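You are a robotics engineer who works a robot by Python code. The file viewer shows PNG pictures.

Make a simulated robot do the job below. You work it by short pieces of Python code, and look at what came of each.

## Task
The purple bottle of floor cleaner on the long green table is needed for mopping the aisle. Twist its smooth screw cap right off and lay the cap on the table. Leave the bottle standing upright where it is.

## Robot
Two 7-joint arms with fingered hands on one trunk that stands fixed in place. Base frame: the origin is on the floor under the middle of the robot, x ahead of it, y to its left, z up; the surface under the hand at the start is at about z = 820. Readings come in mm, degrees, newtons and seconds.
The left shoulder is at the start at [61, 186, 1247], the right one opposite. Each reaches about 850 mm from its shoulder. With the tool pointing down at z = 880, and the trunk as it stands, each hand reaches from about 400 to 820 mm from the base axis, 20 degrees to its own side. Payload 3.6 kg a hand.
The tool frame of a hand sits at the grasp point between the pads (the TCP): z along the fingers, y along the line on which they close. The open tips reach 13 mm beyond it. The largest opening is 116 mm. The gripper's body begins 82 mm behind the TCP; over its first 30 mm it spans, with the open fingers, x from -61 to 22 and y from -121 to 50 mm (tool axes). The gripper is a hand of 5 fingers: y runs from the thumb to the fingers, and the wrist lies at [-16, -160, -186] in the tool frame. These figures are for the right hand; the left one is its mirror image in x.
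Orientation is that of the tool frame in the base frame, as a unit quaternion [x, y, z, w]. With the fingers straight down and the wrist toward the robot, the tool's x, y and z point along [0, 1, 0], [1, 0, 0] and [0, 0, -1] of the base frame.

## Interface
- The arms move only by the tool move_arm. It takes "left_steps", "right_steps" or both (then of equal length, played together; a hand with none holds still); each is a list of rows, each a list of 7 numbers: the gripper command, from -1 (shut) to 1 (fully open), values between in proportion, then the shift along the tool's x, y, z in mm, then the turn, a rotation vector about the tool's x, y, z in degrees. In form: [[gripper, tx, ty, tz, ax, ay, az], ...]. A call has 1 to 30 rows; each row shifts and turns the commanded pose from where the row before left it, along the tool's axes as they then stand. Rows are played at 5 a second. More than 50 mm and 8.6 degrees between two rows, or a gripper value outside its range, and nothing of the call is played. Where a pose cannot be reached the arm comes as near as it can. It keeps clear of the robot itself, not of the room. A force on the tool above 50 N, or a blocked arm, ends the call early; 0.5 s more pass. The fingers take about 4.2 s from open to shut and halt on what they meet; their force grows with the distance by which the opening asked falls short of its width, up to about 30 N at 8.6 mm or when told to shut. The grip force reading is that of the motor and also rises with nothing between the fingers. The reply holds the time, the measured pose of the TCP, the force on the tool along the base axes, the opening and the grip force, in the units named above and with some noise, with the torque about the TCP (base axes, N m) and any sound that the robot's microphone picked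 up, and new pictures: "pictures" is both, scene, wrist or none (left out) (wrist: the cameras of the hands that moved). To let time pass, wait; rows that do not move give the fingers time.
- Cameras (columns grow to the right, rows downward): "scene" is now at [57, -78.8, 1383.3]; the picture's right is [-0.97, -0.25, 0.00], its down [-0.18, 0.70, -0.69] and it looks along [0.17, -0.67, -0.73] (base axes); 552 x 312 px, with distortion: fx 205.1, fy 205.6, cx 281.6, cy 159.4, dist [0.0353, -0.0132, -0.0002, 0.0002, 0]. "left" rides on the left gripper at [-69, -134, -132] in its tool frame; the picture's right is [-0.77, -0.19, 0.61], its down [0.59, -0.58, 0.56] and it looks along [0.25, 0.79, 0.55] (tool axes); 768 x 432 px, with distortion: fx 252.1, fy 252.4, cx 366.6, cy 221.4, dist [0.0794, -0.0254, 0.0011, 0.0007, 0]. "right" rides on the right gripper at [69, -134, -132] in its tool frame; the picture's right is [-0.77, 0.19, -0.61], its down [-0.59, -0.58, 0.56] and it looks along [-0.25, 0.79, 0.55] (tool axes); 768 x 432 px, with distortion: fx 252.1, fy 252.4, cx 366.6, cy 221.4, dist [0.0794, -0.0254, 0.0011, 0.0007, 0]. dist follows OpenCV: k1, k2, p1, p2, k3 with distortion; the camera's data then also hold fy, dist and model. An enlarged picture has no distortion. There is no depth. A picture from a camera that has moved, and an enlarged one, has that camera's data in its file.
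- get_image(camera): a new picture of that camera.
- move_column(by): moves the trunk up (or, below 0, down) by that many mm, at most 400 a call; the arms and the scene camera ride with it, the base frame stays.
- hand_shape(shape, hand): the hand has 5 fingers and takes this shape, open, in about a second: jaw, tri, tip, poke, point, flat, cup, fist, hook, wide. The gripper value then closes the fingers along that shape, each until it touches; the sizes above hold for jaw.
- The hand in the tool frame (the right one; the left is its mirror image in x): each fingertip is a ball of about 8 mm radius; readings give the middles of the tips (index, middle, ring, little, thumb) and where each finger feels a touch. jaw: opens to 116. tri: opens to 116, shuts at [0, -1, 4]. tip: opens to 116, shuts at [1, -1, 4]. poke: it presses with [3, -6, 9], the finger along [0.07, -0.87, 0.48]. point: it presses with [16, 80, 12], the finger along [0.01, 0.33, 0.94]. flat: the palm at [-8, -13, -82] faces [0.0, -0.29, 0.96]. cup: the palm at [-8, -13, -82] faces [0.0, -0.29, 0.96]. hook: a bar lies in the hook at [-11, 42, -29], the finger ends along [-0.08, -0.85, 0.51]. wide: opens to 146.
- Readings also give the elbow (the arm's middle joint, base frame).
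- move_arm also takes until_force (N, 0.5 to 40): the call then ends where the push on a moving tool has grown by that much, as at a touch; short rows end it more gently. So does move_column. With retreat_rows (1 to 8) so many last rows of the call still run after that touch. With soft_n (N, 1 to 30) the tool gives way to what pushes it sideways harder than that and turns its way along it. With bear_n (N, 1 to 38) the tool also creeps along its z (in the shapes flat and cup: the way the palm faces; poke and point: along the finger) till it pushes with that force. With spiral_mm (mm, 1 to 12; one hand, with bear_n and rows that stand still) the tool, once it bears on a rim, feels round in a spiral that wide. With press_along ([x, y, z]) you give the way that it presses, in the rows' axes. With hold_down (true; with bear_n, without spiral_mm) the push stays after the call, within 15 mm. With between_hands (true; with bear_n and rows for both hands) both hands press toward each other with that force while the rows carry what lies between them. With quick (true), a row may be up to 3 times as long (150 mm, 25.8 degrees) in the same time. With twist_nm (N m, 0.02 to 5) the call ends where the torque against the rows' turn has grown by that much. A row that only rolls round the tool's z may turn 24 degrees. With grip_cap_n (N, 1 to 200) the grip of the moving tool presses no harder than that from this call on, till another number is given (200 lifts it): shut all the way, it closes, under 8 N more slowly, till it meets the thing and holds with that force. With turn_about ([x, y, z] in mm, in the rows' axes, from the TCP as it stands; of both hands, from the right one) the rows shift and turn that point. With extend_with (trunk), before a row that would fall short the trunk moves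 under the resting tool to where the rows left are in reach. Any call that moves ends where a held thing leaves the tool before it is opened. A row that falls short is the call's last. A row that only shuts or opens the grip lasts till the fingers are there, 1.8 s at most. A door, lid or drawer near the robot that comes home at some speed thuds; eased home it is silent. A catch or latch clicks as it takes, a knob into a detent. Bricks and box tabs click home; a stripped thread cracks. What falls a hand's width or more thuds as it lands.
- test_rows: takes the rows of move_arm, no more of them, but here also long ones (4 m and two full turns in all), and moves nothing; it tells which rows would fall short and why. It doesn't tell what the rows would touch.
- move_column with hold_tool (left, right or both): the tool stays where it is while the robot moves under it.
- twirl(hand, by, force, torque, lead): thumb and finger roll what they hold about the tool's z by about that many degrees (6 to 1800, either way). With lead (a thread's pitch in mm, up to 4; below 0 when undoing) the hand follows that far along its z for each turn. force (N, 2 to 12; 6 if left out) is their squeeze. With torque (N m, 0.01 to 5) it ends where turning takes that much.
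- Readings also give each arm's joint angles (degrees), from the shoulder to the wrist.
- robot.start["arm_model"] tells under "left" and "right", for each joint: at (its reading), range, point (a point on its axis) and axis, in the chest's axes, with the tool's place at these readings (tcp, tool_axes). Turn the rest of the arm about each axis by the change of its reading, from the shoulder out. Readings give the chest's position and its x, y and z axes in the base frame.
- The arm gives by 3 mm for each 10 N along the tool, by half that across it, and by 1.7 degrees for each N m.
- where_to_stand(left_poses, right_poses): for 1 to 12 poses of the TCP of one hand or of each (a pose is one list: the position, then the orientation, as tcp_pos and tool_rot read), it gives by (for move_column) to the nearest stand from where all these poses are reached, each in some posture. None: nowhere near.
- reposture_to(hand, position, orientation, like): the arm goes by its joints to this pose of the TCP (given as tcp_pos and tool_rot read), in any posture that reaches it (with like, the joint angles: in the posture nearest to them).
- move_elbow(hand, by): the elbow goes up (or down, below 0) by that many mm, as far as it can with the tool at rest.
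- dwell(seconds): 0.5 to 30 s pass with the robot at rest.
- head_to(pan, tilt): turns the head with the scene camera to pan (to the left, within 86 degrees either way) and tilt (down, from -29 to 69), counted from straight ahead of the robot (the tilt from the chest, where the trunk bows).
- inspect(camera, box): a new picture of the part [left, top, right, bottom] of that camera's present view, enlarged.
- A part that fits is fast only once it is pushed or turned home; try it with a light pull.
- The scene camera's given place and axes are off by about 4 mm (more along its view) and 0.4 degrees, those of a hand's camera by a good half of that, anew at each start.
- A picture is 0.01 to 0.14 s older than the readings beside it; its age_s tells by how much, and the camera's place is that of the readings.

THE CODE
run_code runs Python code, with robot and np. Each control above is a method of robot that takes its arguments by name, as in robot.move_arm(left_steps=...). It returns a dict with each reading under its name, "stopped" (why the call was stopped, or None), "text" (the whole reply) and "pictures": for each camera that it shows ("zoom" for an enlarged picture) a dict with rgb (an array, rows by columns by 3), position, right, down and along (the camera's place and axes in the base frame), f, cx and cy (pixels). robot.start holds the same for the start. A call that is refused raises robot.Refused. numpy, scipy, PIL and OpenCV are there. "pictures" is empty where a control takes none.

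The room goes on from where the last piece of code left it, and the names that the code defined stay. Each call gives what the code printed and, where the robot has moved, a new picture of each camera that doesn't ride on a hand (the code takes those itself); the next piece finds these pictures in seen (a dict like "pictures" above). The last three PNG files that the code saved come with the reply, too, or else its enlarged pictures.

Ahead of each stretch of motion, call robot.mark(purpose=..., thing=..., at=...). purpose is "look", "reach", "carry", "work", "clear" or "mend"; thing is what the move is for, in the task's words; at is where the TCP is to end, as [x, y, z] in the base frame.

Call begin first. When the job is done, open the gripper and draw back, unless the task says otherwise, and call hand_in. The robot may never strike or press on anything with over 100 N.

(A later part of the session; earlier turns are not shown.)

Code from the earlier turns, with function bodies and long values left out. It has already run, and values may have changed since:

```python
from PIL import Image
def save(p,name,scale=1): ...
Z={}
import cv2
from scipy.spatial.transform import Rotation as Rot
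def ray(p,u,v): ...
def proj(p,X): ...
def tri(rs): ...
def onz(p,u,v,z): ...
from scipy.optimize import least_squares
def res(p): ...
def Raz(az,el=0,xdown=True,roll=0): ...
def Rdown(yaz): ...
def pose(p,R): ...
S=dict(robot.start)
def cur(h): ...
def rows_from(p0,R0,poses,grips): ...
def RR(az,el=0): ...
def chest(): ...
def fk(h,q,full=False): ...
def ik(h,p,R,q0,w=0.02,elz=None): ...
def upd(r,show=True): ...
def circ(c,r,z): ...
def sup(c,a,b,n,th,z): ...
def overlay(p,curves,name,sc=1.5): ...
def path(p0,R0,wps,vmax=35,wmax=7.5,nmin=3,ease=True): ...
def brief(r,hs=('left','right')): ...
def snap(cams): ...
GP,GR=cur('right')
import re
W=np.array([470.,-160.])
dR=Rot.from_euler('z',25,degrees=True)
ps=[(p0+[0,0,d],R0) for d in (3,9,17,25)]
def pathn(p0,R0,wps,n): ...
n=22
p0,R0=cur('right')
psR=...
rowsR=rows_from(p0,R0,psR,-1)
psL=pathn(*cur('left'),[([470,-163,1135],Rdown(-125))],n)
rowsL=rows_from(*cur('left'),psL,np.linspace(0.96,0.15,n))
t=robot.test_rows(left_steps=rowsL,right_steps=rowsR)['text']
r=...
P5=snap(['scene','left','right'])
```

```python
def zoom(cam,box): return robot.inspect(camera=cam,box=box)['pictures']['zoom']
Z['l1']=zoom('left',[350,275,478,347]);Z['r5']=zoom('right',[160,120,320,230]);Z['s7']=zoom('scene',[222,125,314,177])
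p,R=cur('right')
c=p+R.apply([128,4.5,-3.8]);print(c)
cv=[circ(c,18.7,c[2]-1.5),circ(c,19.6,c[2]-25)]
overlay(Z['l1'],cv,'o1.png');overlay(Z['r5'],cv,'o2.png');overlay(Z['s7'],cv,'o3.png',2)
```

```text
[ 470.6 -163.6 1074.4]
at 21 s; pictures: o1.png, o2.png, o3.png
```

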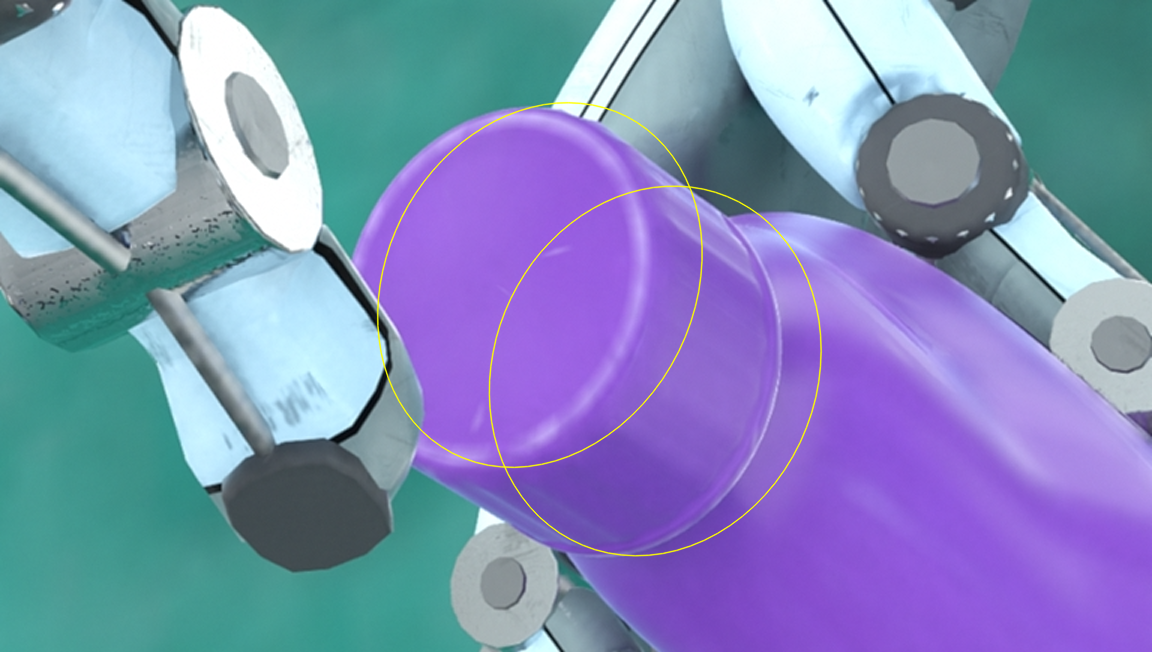

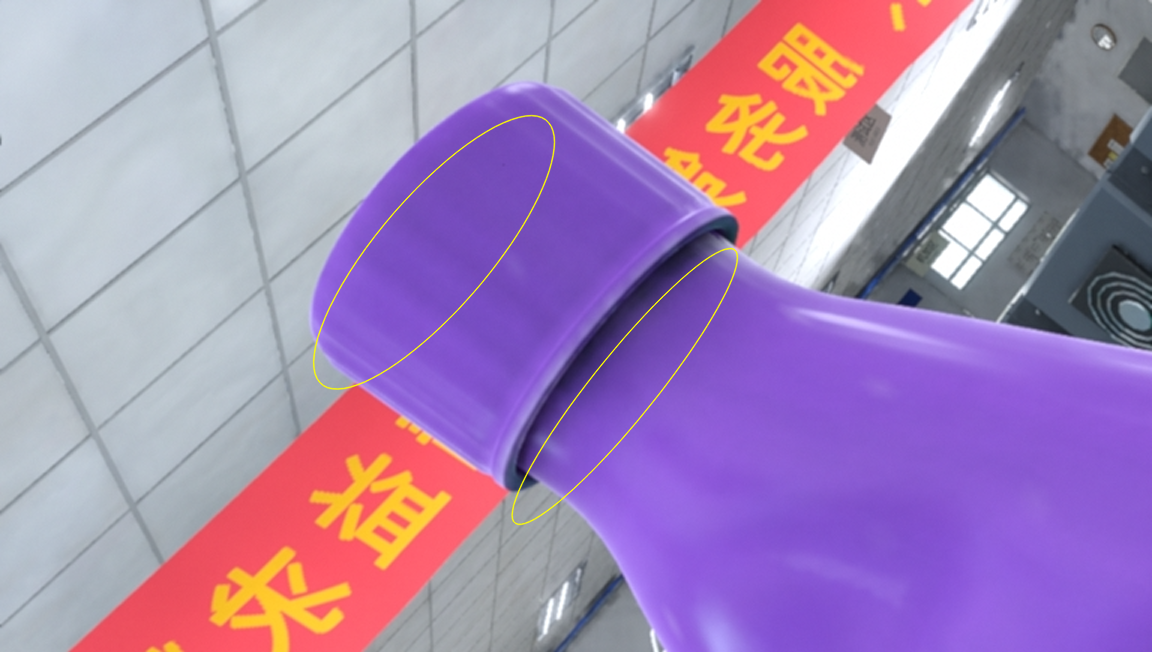

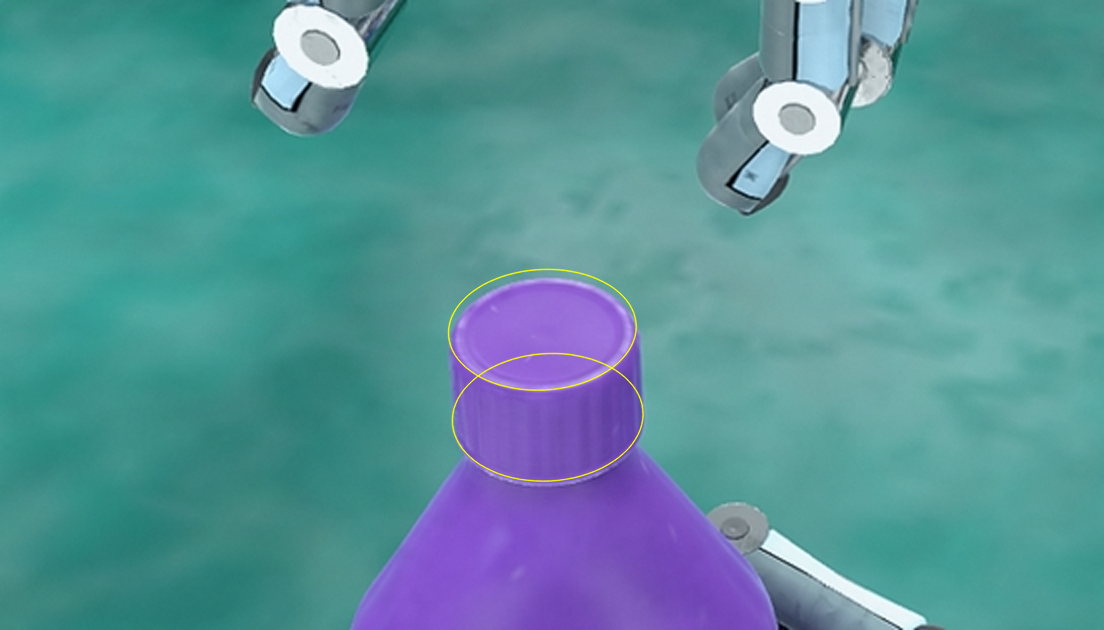

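```python
obs=[(Z['l1'],'b',[(730,218),(762,262),(781,340),(770,420),(735,485),(680,533),(630,552)]),
     (Z['l1'],'t',[(353,258),(385,190),(440,135),(500,110)]),
     (Z['r5'],'b',[(738,228),(728,213),(690,228),(620,285),(560,360),(520,425),(505,470),(512,490)]),
     (Z['r5'],'t',[(520,82),(470,102),(400,160),(345,228),(313,300),(316,335)])]
def resid(x):
    cx,cy,zt,hh,rb=x;e=[]
    for p,k,pts in obs:
        a=np.linspace(0,2*np.pi,1500);r_=rb if k=='b' else rb-1.3;z=zt-hh if k=='b' else zt-1
        uv=proj(p,np.c_[cx+r_*np.cos(a),cy+r_*np.sin(a),np.full(1500,z)])
        for q in pts: e.append(np.linalg.norm(uv-((np.array(q)+.5)/1.5-.5),axis=1).min())
    return e
f=least_squares(resid,[473,-165,1076,24,19.6],diff_step=None,x_scale=1);print(f.x,f.fun)
c=f.x[:3];cv=[circ(c,f.x[4]-1.3,c[2]-1),circ(c,f.x[4],c[2]-f.x[3])]
overlay(Z['l1'],cv,'o1.png');overlay(Z['r5'],cv,'o2.png')
# check left fingertips as seen by the right camera
pl,Rl=cur('left');tips=Rl.apply(np.array(S['left_fingertips']))+pl
print(proj(P5['right'],tips)*1.5,proj(P5['left'],tips)*1.5,proj(Z['s7'],tips)*2,pl)
```

```text
[ 472.8 -165.7 1076.8   24.2   19.8] [1.  0.1 0.4 0.6 0.8 0.1 1.1 2.8 2.  1.4 1.7 5.8 0.9 1.  3.1 2.4 1.4 1.
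 0.7 0.7 0.8 1.6 2.4 0.8 2.8]
[[122.5  46.6]
 [179.6  27.8]
 [109.9  75.6]
 [114.1  55.8]
 [192.1 213.9]] [[556.2 351.1]
 [531.6 367.4]
 [440.  432. ]
 [401.3 440.3]
 [578.4 481.3]] [[ 743.4  144.6]
 [ 762.6   80.8]
 [ 397.3 -265.4]
 [ 400.4 -343.2]
 [ 309.8   71.9]] [ 467.9 -163.  1135.6]
at 21 s; pictures: o1.png, o2.png
```

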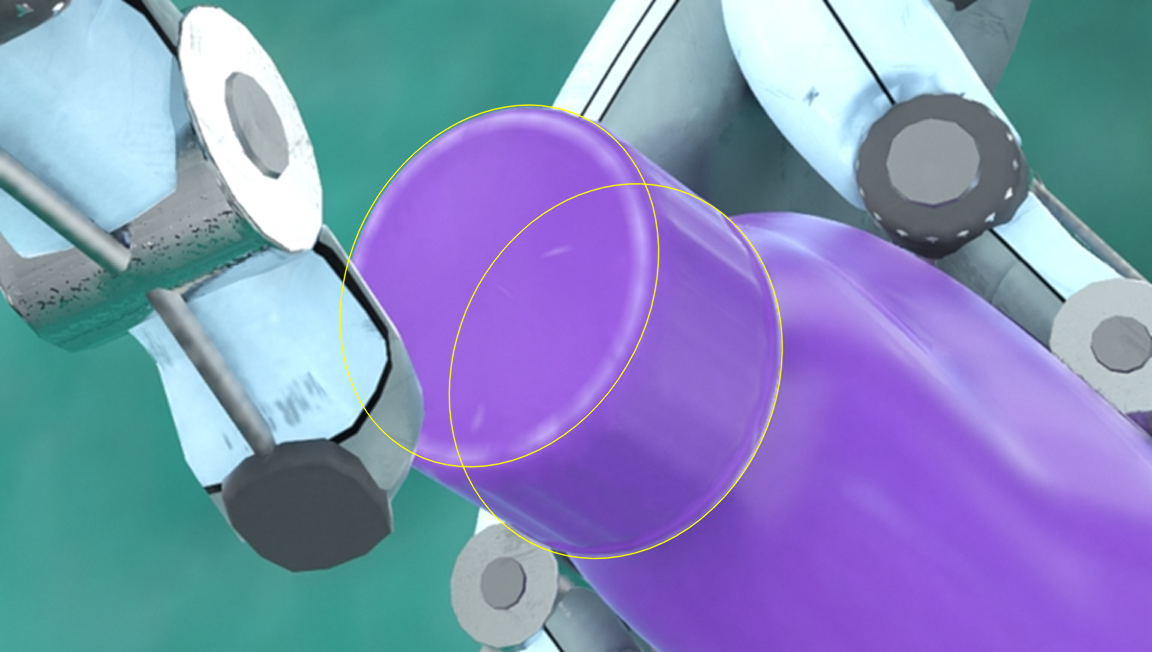

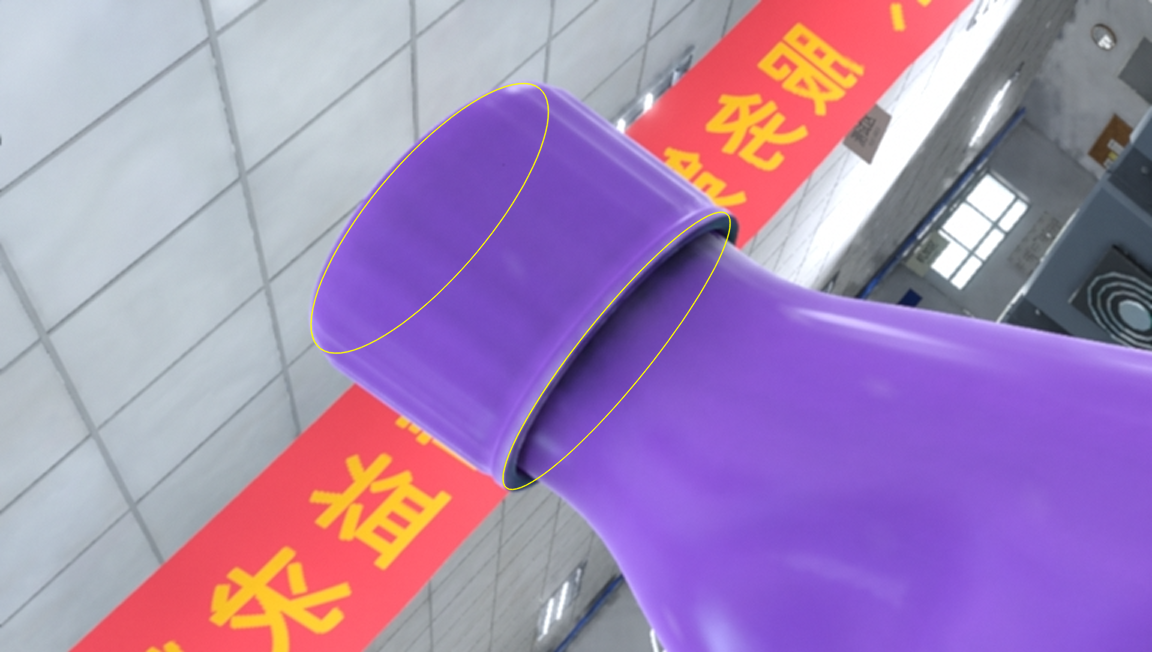

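```python
CC=np.array([472.5,-165.3]);ZG=1067.0
RL=Rdown(-125);tgt=np.r_[CC,ZG]-RL.apply([0.3,0.9,0])
robot.mark(purpose='reach',thing='screw cap',at=tgt.tolist())
ps=path(*cur('left'),[(tgt+[0,0,25],RL),(tgt,RL)],vmax=16)
rowsL=rows_from(*cur('left'),ps,np.linspace(0.12,-0.05,len(ps)))
rowsR=[[-1,-0.4 if i<3 else 0,0,0,0,0,0] for i in range(len(ps))]
r=robot.move_arm(left_steps=rowsL,right_steps=rowsR);brief(r)
zl=zoom('left',[290,215,450,345]);zr=zoom('right',[140,100,340,240])
overlay(zl,cv,'o1.png');overlay(zr,cv,'o2.png')
```

```text
t 22.8 stopped None
left [472.1, -163.7, 1067.0] yaz -124.9 axes z-comp [-0.002, 0.001, -1.0] F [-0.1, 0.0, -0.1] T [0.01, 0.03, -0.01] gap 55.3 grip 0.1
   tips [[-9.0, 35.2, 4.7], [8.5, 35.1, 4.2], [25.6, -27.0, -51.3], [37.0, -28.7, -60.3], [0.6, -35.5, 4.7]] q [82.0, 11.1, -39.6, 51.6, 104.2, -93.1, -70.3] elbow [365.9, 141.5, 1184.7]
right [467.3, -158.0, 946.1] yaz -20.6 axes z-comp [1.0, 0.002, 0.005] F [-2.3, -0.3, -0.2] T [-0.04, -0.04, -0.02] gap 63.4 grip 30.2
   tips [[8.0, 38.3, 4.7], [-9.5, 39.6, 4.4], [-27.7, 40.3, 0.5], [-43.6, 38.6, -15.5], [-0.4, -39.4, 4.9]] q [-12.3, 36.9, -15.7, 113.6, 41.8, 4.6, 78.0] elbow [-17.8, -373.1, 975.4]
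{'right_touch': [[8.3, 34.9, 3.9], [-10.3, 34.1, 4.6], [-27.3, 35.1, -1.3], [-43.8, 32.9, -16.1], [3.5, -25.0, -13.2]], "left joints allow a turn about the tool's z of": [10.0, -170.0], "right joints allow a turn about the tool's z of": [170.0, -90.0]}
at 23 s; pictures: scene, o1.png, o2.png
```

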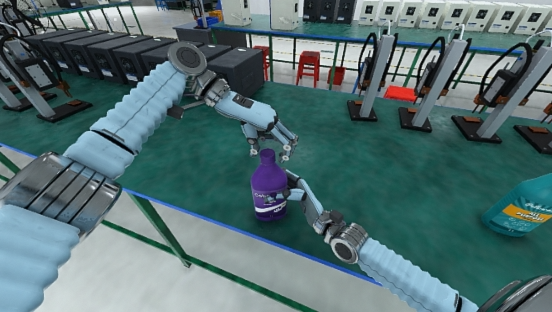

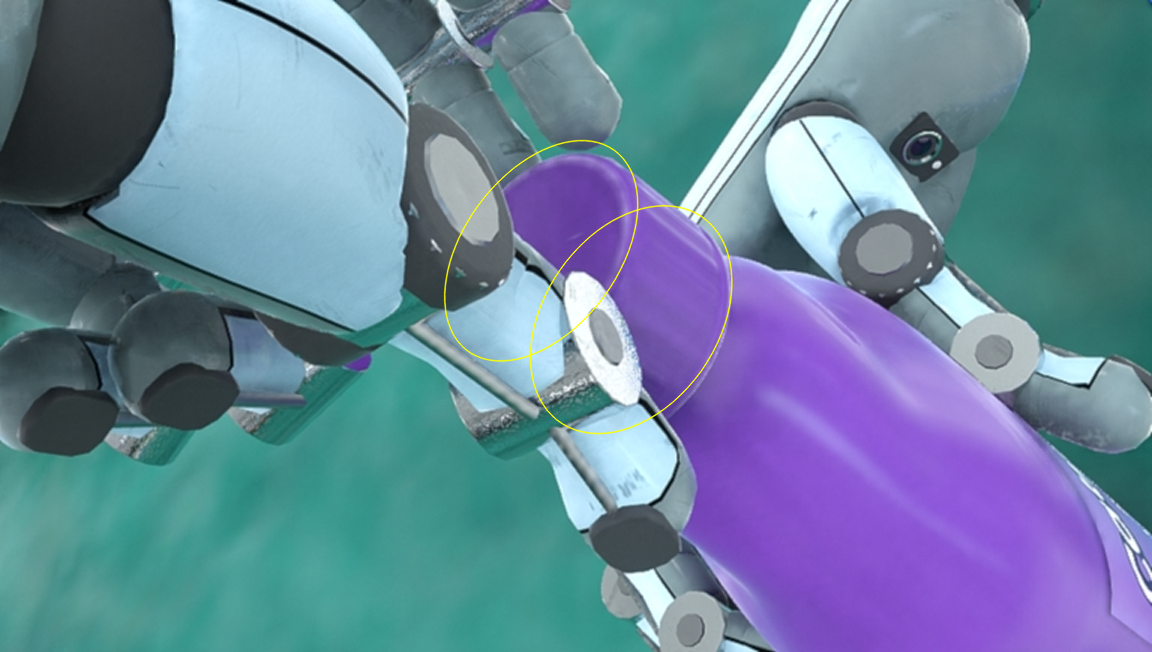

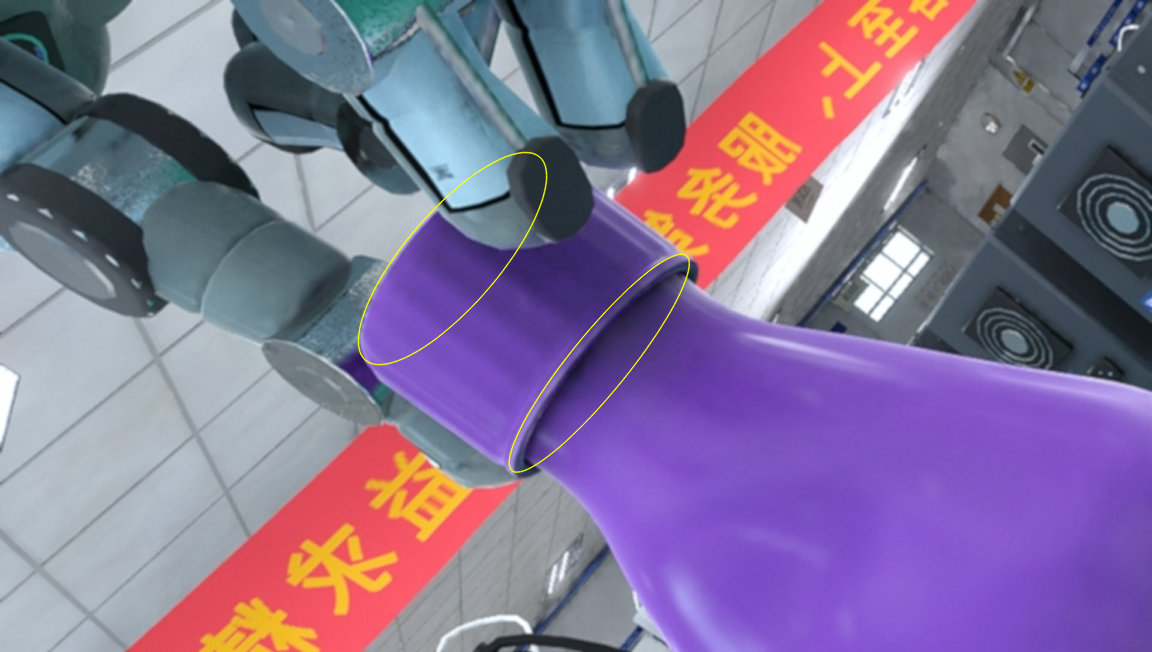

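```python
r=robot.move_arm(left_steps=[[-1,0,0,0,0,0,0]]*3);brief(r)
zl=zoom('left',[290,215,450,345]);zr=zoom('right',[140,100,340,240])
overlay(zl,cv,'o1.png');overlay(zr,cv,'o2.png')
```

```text
t 24.7 stopped None
left [472.4, -163.4, 1067.1] yaz -125.0 axes z-comp [-0.001, 0.004, -1.0] F [0.1, 1.7, 0.4] T [-0.09, 0.09, 0.06] gap 34.1 grip 29.8
   tips [[-10.0, 24.5, 5.6], [10.8, 25.3, 4.3], [25.4, -28.7, -61.5], [37.1, -29.2, -70.1], [-0.3, -23.7, 4.0]] q [81.9, 11.1, -39.5, 51.5, 104.3, -93.1, -70.4] elbow [365.9, 141.5, 1184.7]
right [467.0, -158.6, 946.2] yaz -20.7 axes z-comp [1.0, 0.0, 0.005] F [-2.0, -1.8, 0.7] T [0.01, -0.06, -0.04] gap 63.5 grip 29.8
   tips [[8.0, 38.3, 4.7], [-9.5, 39.6, 4.4], [-27.8, 39.4, -0.2], [-42.7, 39.2, -16.2], [-0.4, -39.4, 4.9]] q [-12.4, 36.9, -15.6, 113.6, 41.8, 4.7, 78.0] elbow [-17.8, -373.1, 975.4]
{'left_mean force': [0.22, 0.84, 0.29], 'left_touch': [[-7.7, 20.6, 5.7], [8.3, 20.9, 5.3], None, None, [-0.8, -16.2, -4.9]], 'right_mean force': [-1.45, -0.77, 0.4], 'right_touch': [[8.3, 35.2, 4.2], [-9.8, 34.3, 4.3], [-27.4, 34.7, 0.0], [-42.7, 33.8, -16.2], [2.6, -24.9, -13.3]], "left joints allow a turn about the tool's z of": [10.0, -170.0]}
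at 25 s; pictures: scene, o1.png, o2.png
```

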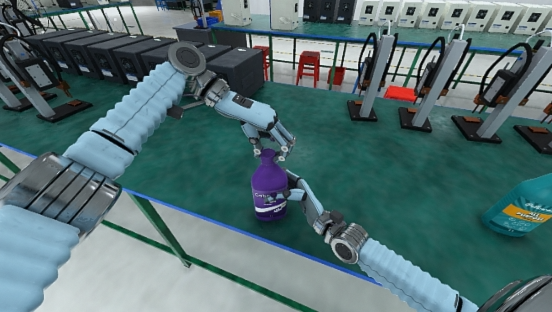

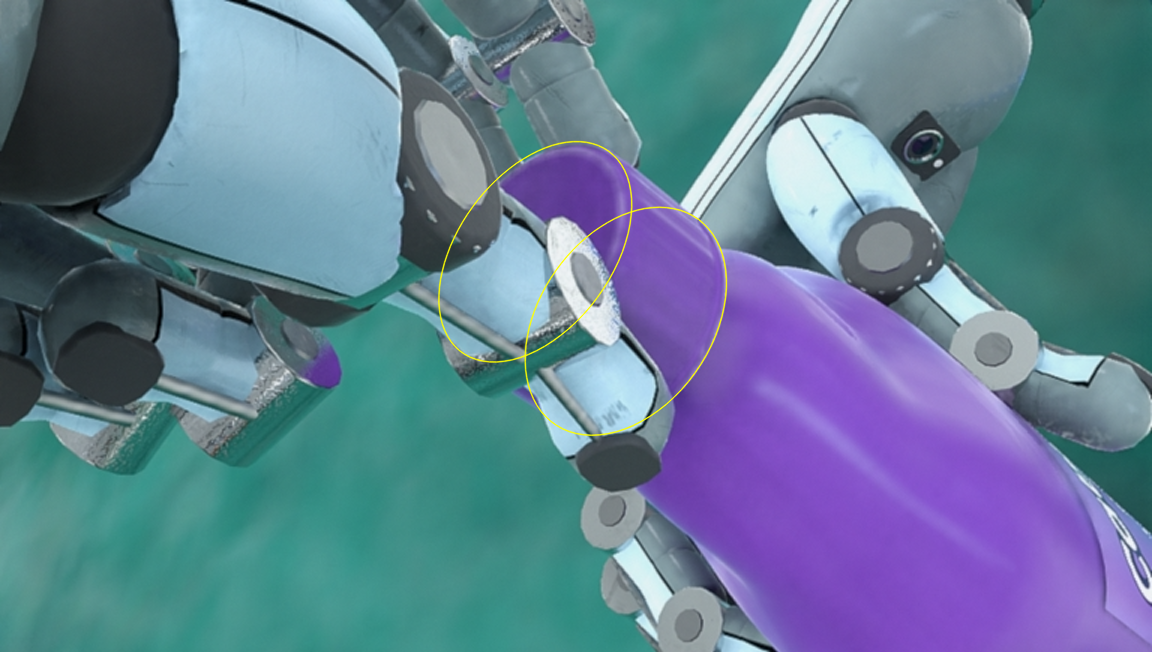

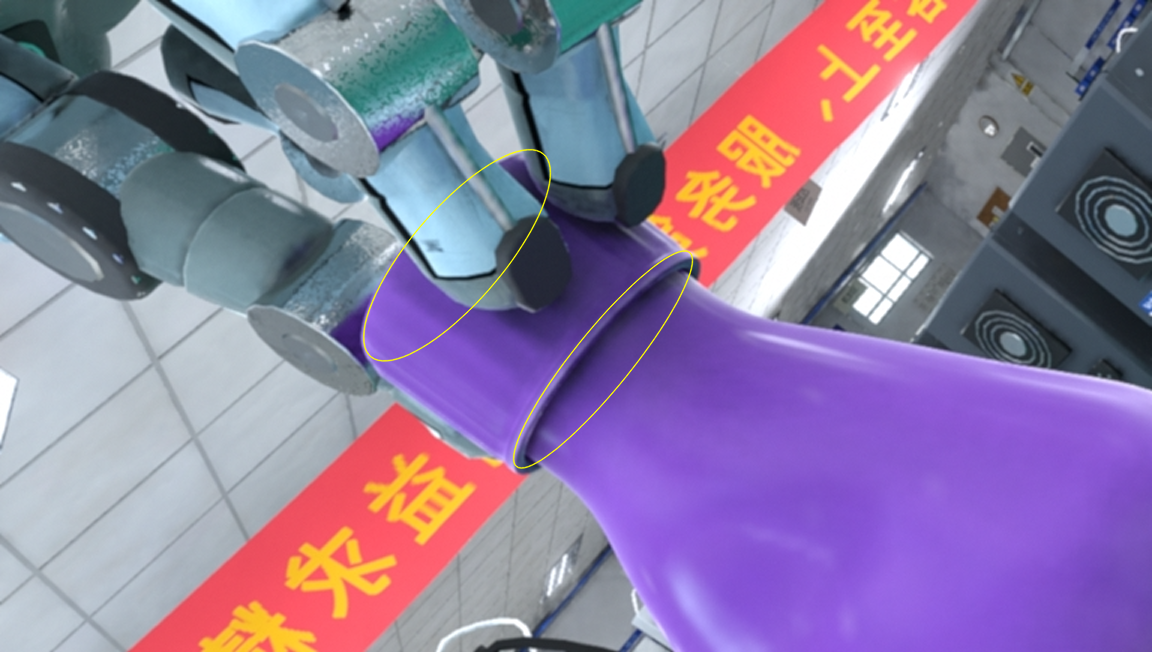

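```python
robot.mark(purpose='work',thing='screw cap',at=[472,-165,1068])
AX=[0,2.5,0]
r=robot.move_arm(left_steps=[[-1,0,0,-0.03,0,0,-a] for a in (2,3,4,5,5,5,6)],turn_about=AX);brief(r)
zl=zoom('left',[290,215,450,345]);save(zl,'o1.png',1.5)
P6=snap(['right'])
```

```text
t 26.7 stopped None
left [469.5, -164.7, 1067.4] yaz -95.8 axes z-comp [-0.002, 0.008, -1.0] F [-4.6, 2.9, 0.3] T [-0.09, 0.12, -0.45] gap 27.1 grip 29.5
   tips [[-9.1, 19.5, 3.3], [8.9, 26.8, 4.4], [26.3, -25.1, -65.7], [38.9, -26.8, -72.2], [0.4, -22.1, 4.7]] q [71.2, 22.6, -41.2, 84.6, 90.7, -72.7, -31.3] elbow [359.7, 223.5, 1145.6]
right [467.9, -160.6, 947.0] yaz -19.8 axes z-comp [1.0, -0.007, 0.007] F [5.6, -2.5, -0.2] T [0.08, 0.14, 0.46] gap 63.0 grip 29.6
   tips [[7.4, 40.3, 4.6], [-10.4, 39.6, 4.7], [-28.7, 39.8, -0.9], [-42.7, 39.2, -16.2], [1.2, -38.4, 5.0]] q [-11.7, 38.3, -16.3, 113.3, 42.4, 5.0, 78.9] elbow [-13.5, -380.1, 980.8]
{'left_touch': [[-4.3, 15.7, 5.2], [9.0, 21.8, 5.8], None, None, [0.7, -15.4, -3.7]], 'right_touch': [[7.9, 35.7, 3.5], [-9.8, 34.9, 4.1], [-27.9, 35.3, -0.9], [-43.2, 33.4, -15.8], [3.2, -24.2, -13.1]], "left joints allow a turn about the tool's z of": [40.0, -140.0]}
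at 27 s; pictures: scene, o1.png, right.png
```

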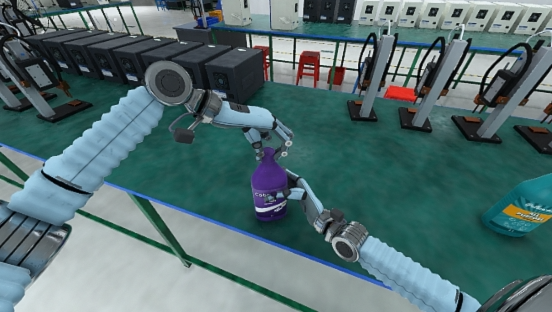

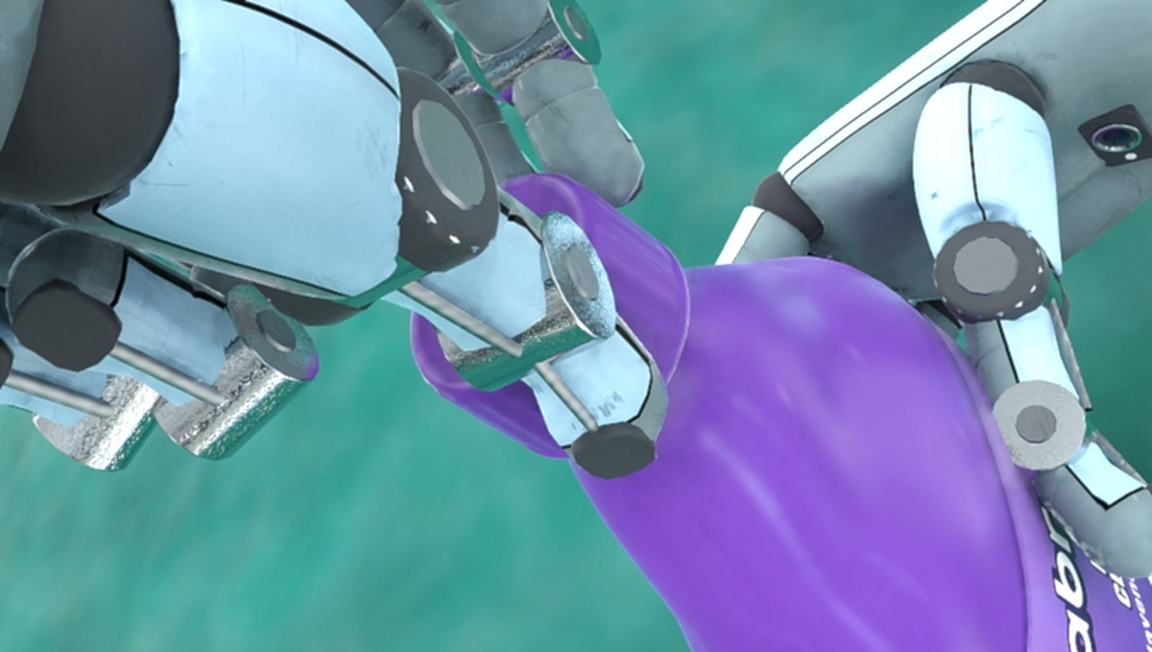

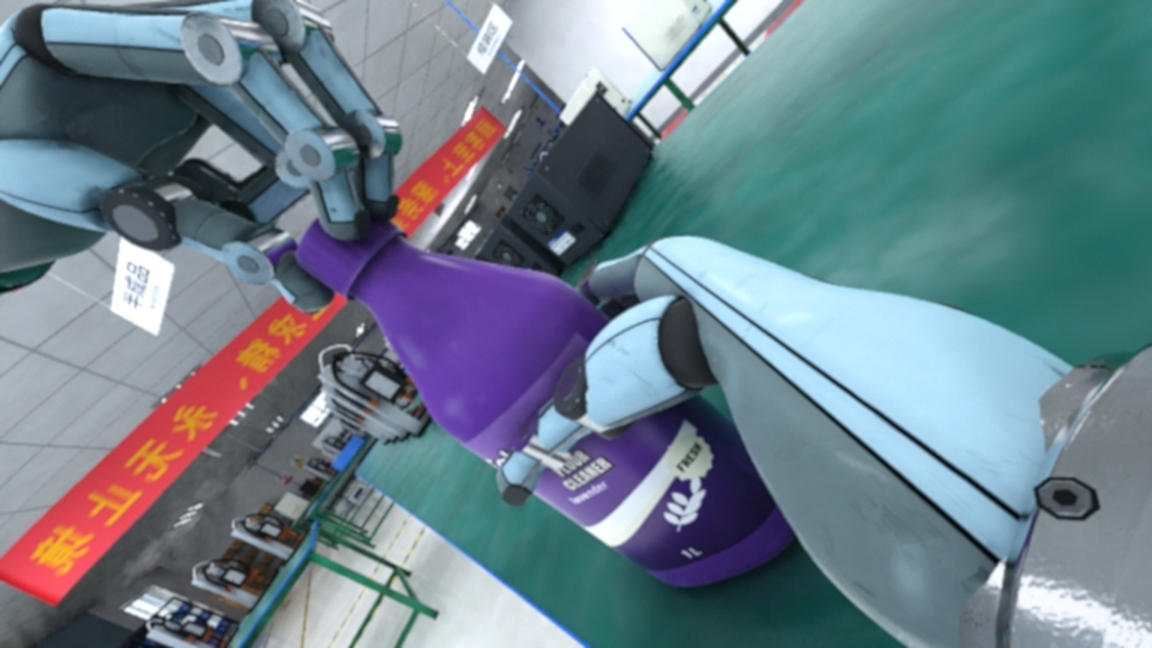

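```python
Z['s8']=zoom('scene',[222,125,314,177]);overlay(Z['s8'],cv,'o1.png',2)
Z['r6']=zoom('right',[160,120,320,230]);overlay(Z['r6'],cv,'o2.png')
a=Z['s7']['rgb'][120:260,200:350];b=Z['s8']['rgb'][120:260,200:350]
im=np.hstack([a,b]).astype(float);g=im[...,1];g=np.clip((g-40)*3,0,255).astype(np.uint8)
Image.fromarray(cv2.resize(g,None,fx=4,fy=4,interpolation=cv2.INTER_CUBIC)).save('o3.png')
print(r['text'])
```

```text
clock: 26.7
left_tcp_pos: [469.5, -164.7, 1067.4]
left_tool_rot: [0.999, -0.051, -0.001, 0.004]
left_ft_force: [-4.6, 2.9, 0.3]
left_ft_torque: [-0.09, 0.12, -0.45]
left_finger_gap: 27.1
left_gripper_force: 29.5
left_shape: tri
left_fingertips: [[-9.1, 19.5, 3.3], [8.9, 26.8, 4.4], [26.3, -25.1, -65.7], [38.9, -26.8, -72.2], [0.4, -22.1, 4.7]]
left_touch: [[-4.3, 15.7, 5.2], [9.0, 21.8, 5.8], -, -, [0.7, -15.4, -3.7]]
left_joint angles: [71.2, 22.6, -41.2, 84.6, 90.7, -72.7, -31.3]
left_elbow: [359.7, 223.5, 1145.6]
right_tcp_pos: [467.9, -160.6, 947.0]
right_tool_rot: [0.578, 0.403, 0.579, -0.41]
right_ft_force: [5.6, -2.5, -0.2]
right_ft_torque: [0.08, 0.14, 0.46]
right_finger_gap: 63.0
right_gripper_force: 29.6
right_shape: jaw
right_fingertips: [[7.4, 40.3, 4.6], [-10.4, 39.6, 4.7], [-28.7, 39.8, -0.9], [-42.7, 39.2, -16.2], [1.2, -38.4, 5.0]]
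right_touch: [[7.9, 35.7, 3.5], [-9.8, 34.9, 4.1], [-27.9, 35.3, -0.9], [-43.2, 33.4, -15.8], [3.2, -24.2, -13.1]]
right_joint angles: [-11.7, 38.3, -16.3, 113.3, 42.4, 5.0, 78.9]
right_elbow: [-13.5, -380.1, 980.8]
left joints allow a turn about the tool's z of: [40.0, -140.0]
trunk travel left (down, up): [-421.0, 341.0]
chest position: [19.9, -1.0, 1228.9]
chest axes: [[0.9978, 0.0002, -0.0665], [-0.0001, 1.0, 0.0004], [0.0665, -0.0004, 0.9978]]
head pan, tilt: [-24.9, 42.1]
at 27 s; pictures: o1.png, o2.png, o3.png
```

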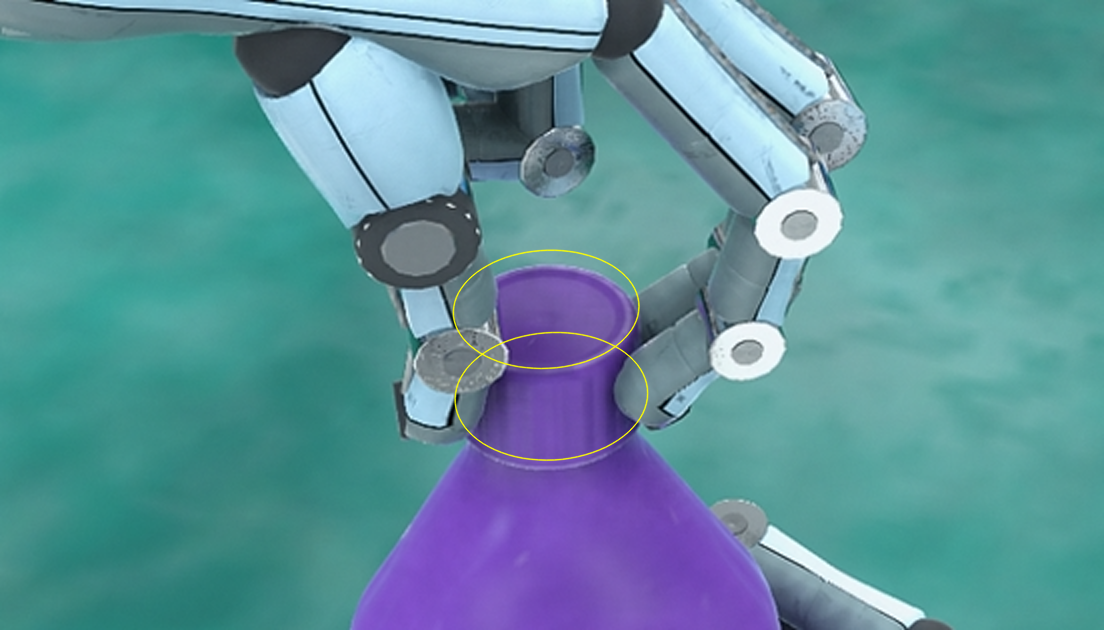

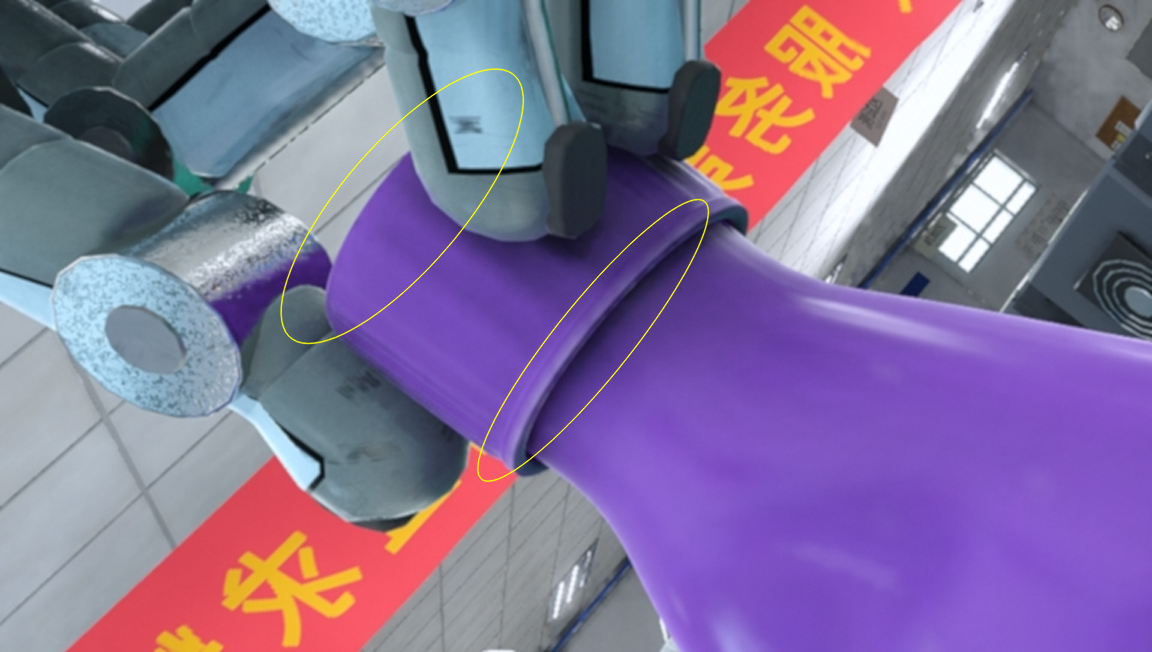

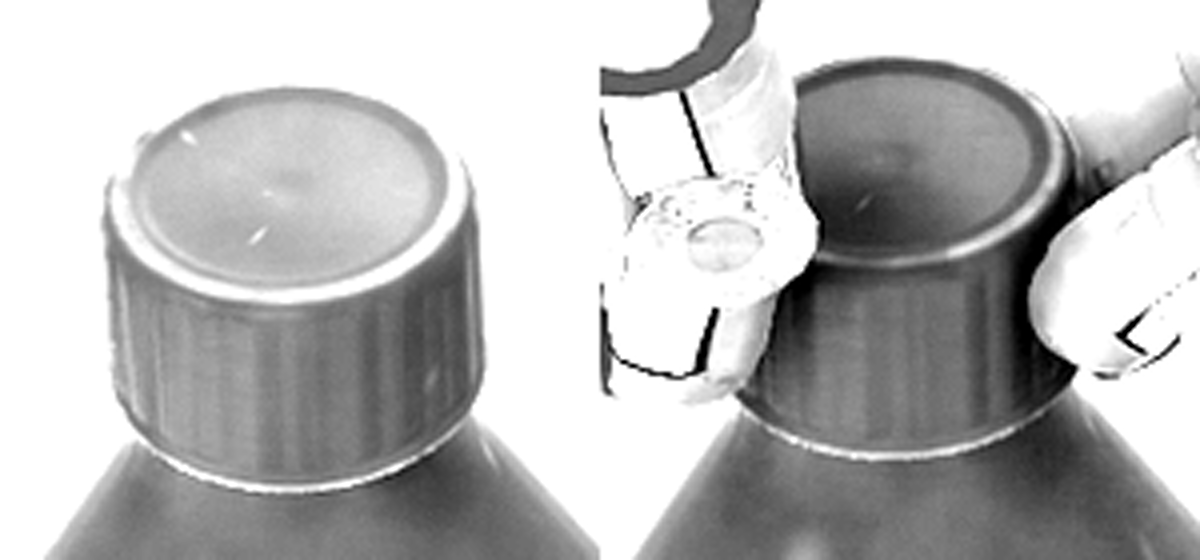

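```python
def RLt(yaz,tilt): return Rdown(yaz)*Rot.from_euler('x',-tilt,degrees=True)
print(np.round(RLt(0,10).as_matrix(),2).tolist())
TILT=11
RL=RLt(-115,TILT);tgt=np.r_[CC,1069.5]-Rdown(-115).apply([0,1.5,0])
ps=path(*cur('left'),[(tgt,RL)],vmax=16)
rowsL=[[-0.1,0,0,0,0,0,0]]+rows_from(*cur('left'),ps,-0.1)
chk=rowsL+rows_from(tgt,RL,[(np.r_[CC,1070],RLt(a,TILT)) for a in (-90,-60,-30,0,20,30,40,50)],-1)
print(len(rowsL),robot.test_rows(left_steps=chk)['text'])
robot.mark(purpose='mend',thing='screw cap',at=tgt.tolist())
rowsR=[[-1,-0.4 if 2<=i<5 else 0,0,0,0,0,0] for i in range(len(rowsL))]
r=robot.move_arm(left_steps=rowsL,right_steps=rowsR);brief(r)
zl=zoom('left',[290,215,450,345]);zr=zoom('right',[140,100,340,240]);zs=zoom('scene',[222,125,314,177])
overlay(zl,cv,'o1.png');overlay(zr,cv,'o2.png');overlay(zs,cv,'o3.png',2)
```

```text
[[0.0, 0.98, 0.17], [1.0, 0.0, 0.0], [0.0, 0.17, -0.98]]
6 left hand would fall short: row 14 (row 14: the arm would meet the robot's body; short by 0.0 mm and 12.0 degrees; no clear posture reaches the last pose from here; it does with the tool turned by [-12.0, 9.0, 0.0] degrees about the base axes; with extend_with the robot looks for a place from which the rows are in reach)
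left fingertips at the last pose, as now bent (base frame): [[494.0, -154.0, 1070.0], [485.0, -137.0, 1070.0], [431.0, -176.0, 1128.0], [420.0, -171.0, 1135.0], [461.0, -180.0, 1061.0]]
t 30.4 stopped None
left [475.2, -162.6, 1070.5] yaz -114.3 axes z-comp [-0.002, 0.19, -0.982] F [0.1, 0.4, -0.3] T [0.02, 0.02, -0.02] gap 53.0 grip 0.1
   tips [[-9.1, 33.7, 4.6], [8.9, 33.9, 3.9], [24.9, -27.1, -52.3], [36.1, -28.8, -59.2], [0.6, -35.7, 4.9]] q [72.2, 15.7, -35.1, 63.0, 105.9, -83.7, -62.4] elbow [358.7, 186.3, 1141.2]
right [468.0, -159.5, 946.4] yaz -20.0 axes z-comp [1.0, 0.004, 0.004] F [-1.2, 0.0, 1.8] T [0.02, -0.06, 0.03] gap 63.4 grip 29.9
   tips [[8.1, 39.5, 4.3], [-10.4, 39.6, 4.7], [-27.3, 41.4, 0.7], [-42.5, 40.2, -16.2], [-1.1, -38.6, 4.4]] q [-11.9, 37.9, -16.4, 113.2, 42.0, 5.6, 78.4] elbow [-12.2, -378.8, 979.8]
{'right_touch': [[8.8, 35.7, 4.0], [-10.8, 34.6, 3.6], [-27.3, 36.3, -0.8], [-43.9, 35.0, -16.3], [1.6, -23.9, -12.4]], "left joints allow a turn about the tool's z of": [20.0, -180.0], "right joints allow a turn about the tool's z of": [170.0, -90.0]}
at 30 s; pictures: scene, o1.png, o2.png, o3.png
```

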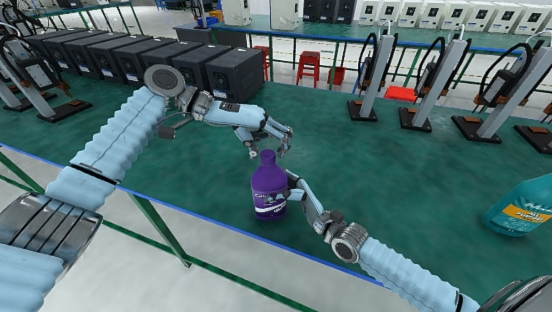

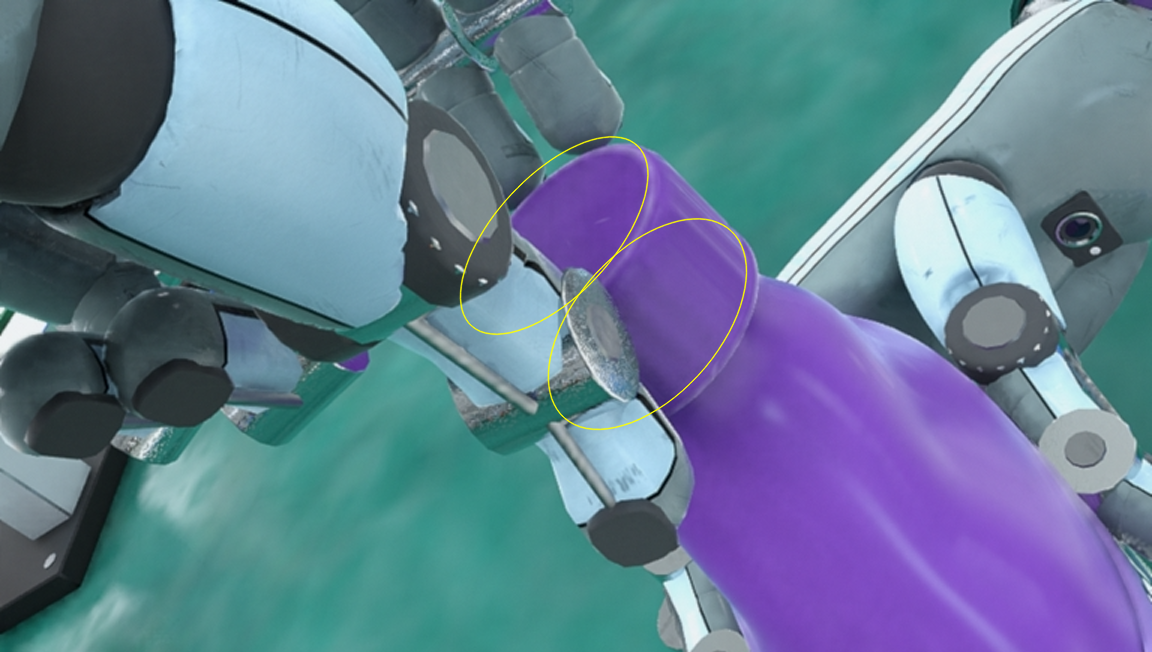

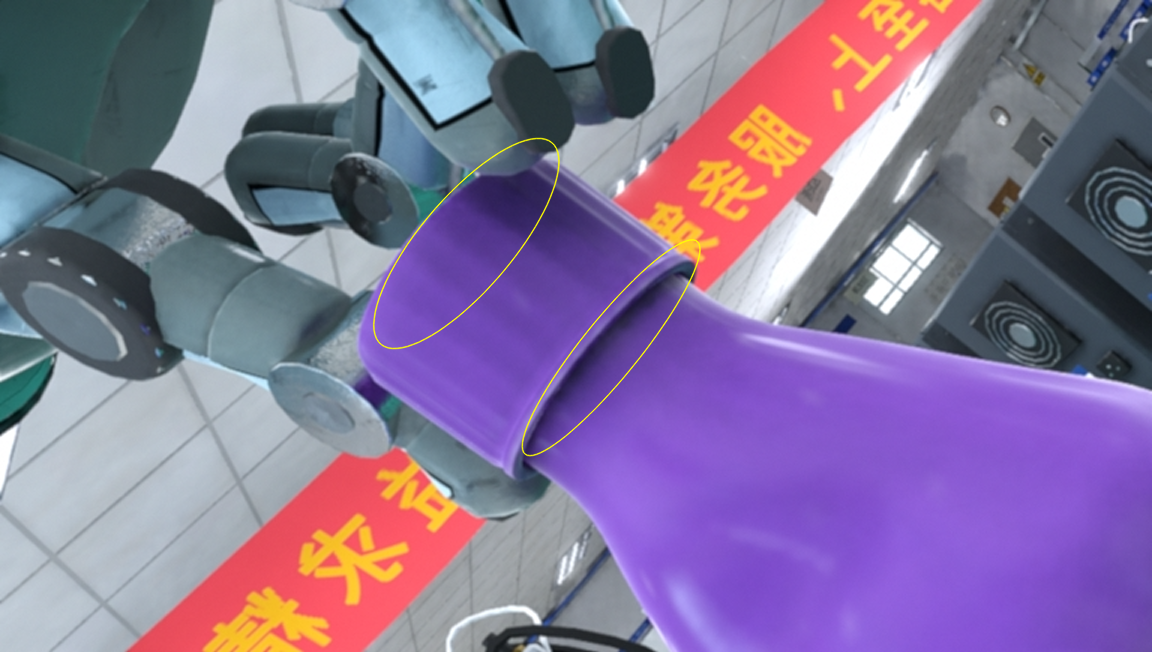

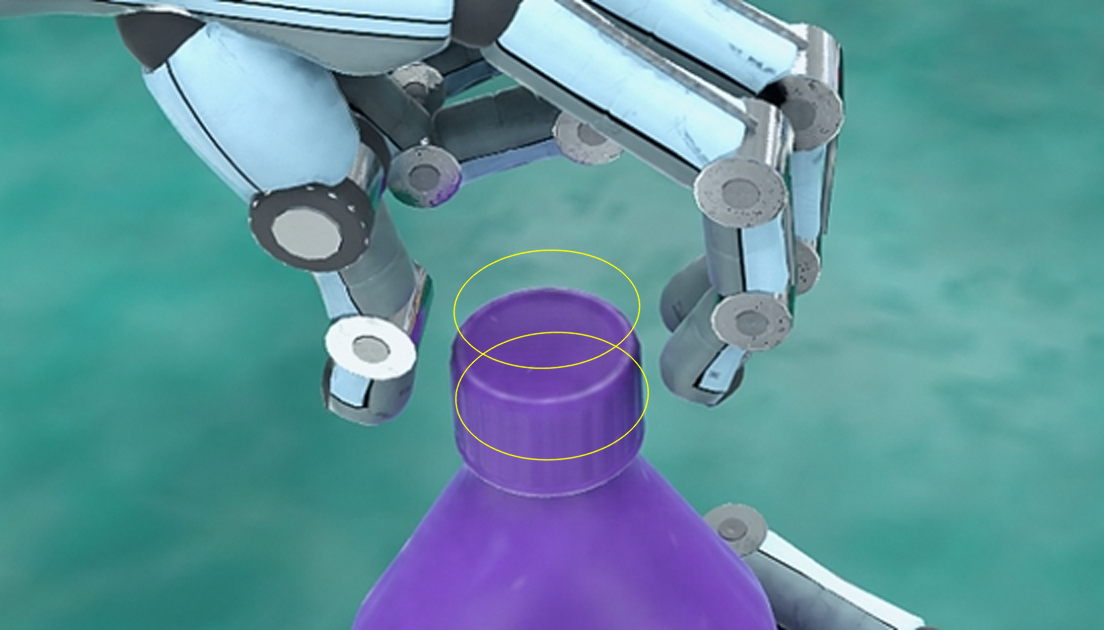

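```python
robot.mark(purpose='reach',thing='screw cap',at=[472.3,-161.7,1069])
r=robot.move_arm(left_steps=[[-0.15,-3,0.1,1.6,0,0,0]]+[[-1,0,0,0,0,0,0]]*2);brief(r)
zl=zoom('left',[290,215,450,345]);zr=zoom('right',[140,100,340,240]);zs=zoom('scene',[222,125,314,177])
overlay(zl,cv,'o1.png');overlay(zr,cv,'o2.png');save(zs,'o3.png',2)
```

```text
t 33.0 stopped None
left [473.1, -162.0, 1066.8] yaz -114.3 axes z-comp [-0.002, 0.188, -0.982] F [-1.0, 0.6, 0.3] T [-0.02, 0.06, -0.05] gap 28.0 grip 29.2
   tips [[-10.0, 25.4, 5.2], [9.7, 23.8, 3.9], [25.3, -25.9, -65.2], [37.6, -27.0, -71.9], [0.2, -22.8, 4.8]] q [71.5, 15.9, -35.2, 64.2, 105.7, -83.5, -61.9] elbow [357.5, 186.9, 1139.0]
right [468.5, -159.9, 946.4] yaz -19.8 axes z-comp [1.0, 0.004, 0.003] F [0.3, -1.0, 3.4] T [-0.04, -0.07, 0.01] gap 65.3 grip 29.6
   tips [[8.9, 38.7, 5.0], [-10.4, 39.6, 4.7], [-26.8, 39.6, -0.2], [-43.2, 39.3, -16.0], [-0.2, -38.0, 6.2]] q [-11.9, 38.1, -16.5, 113.1, 42.0, 5.6, 78.5] elbow [-12.2, -378.8, 979.8]
{'left_mean force': [-0.38, 0.72, -0.07], 'left_touch': [[-8.4, 21.2, 3.5], [7.7, 21.0, 3.5], None, None, [-0.5, -16.0, -3.6]], 'right_mean force': [-0.06, -0.58, 3.03], 'right_touch': [[8.9, 35.0, 3.9], [-9.4, 34.2, 4.4], [-26.8, 35.1, -0.7], [-43.0, 34.8, -16.4], [2.0, -25.4, -13.1]], "left joints allow a turn about the tool's z of": [20.0, -180.0]}
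at 33 s; pictures: scene, o1.png, o2.png, o3.png
```

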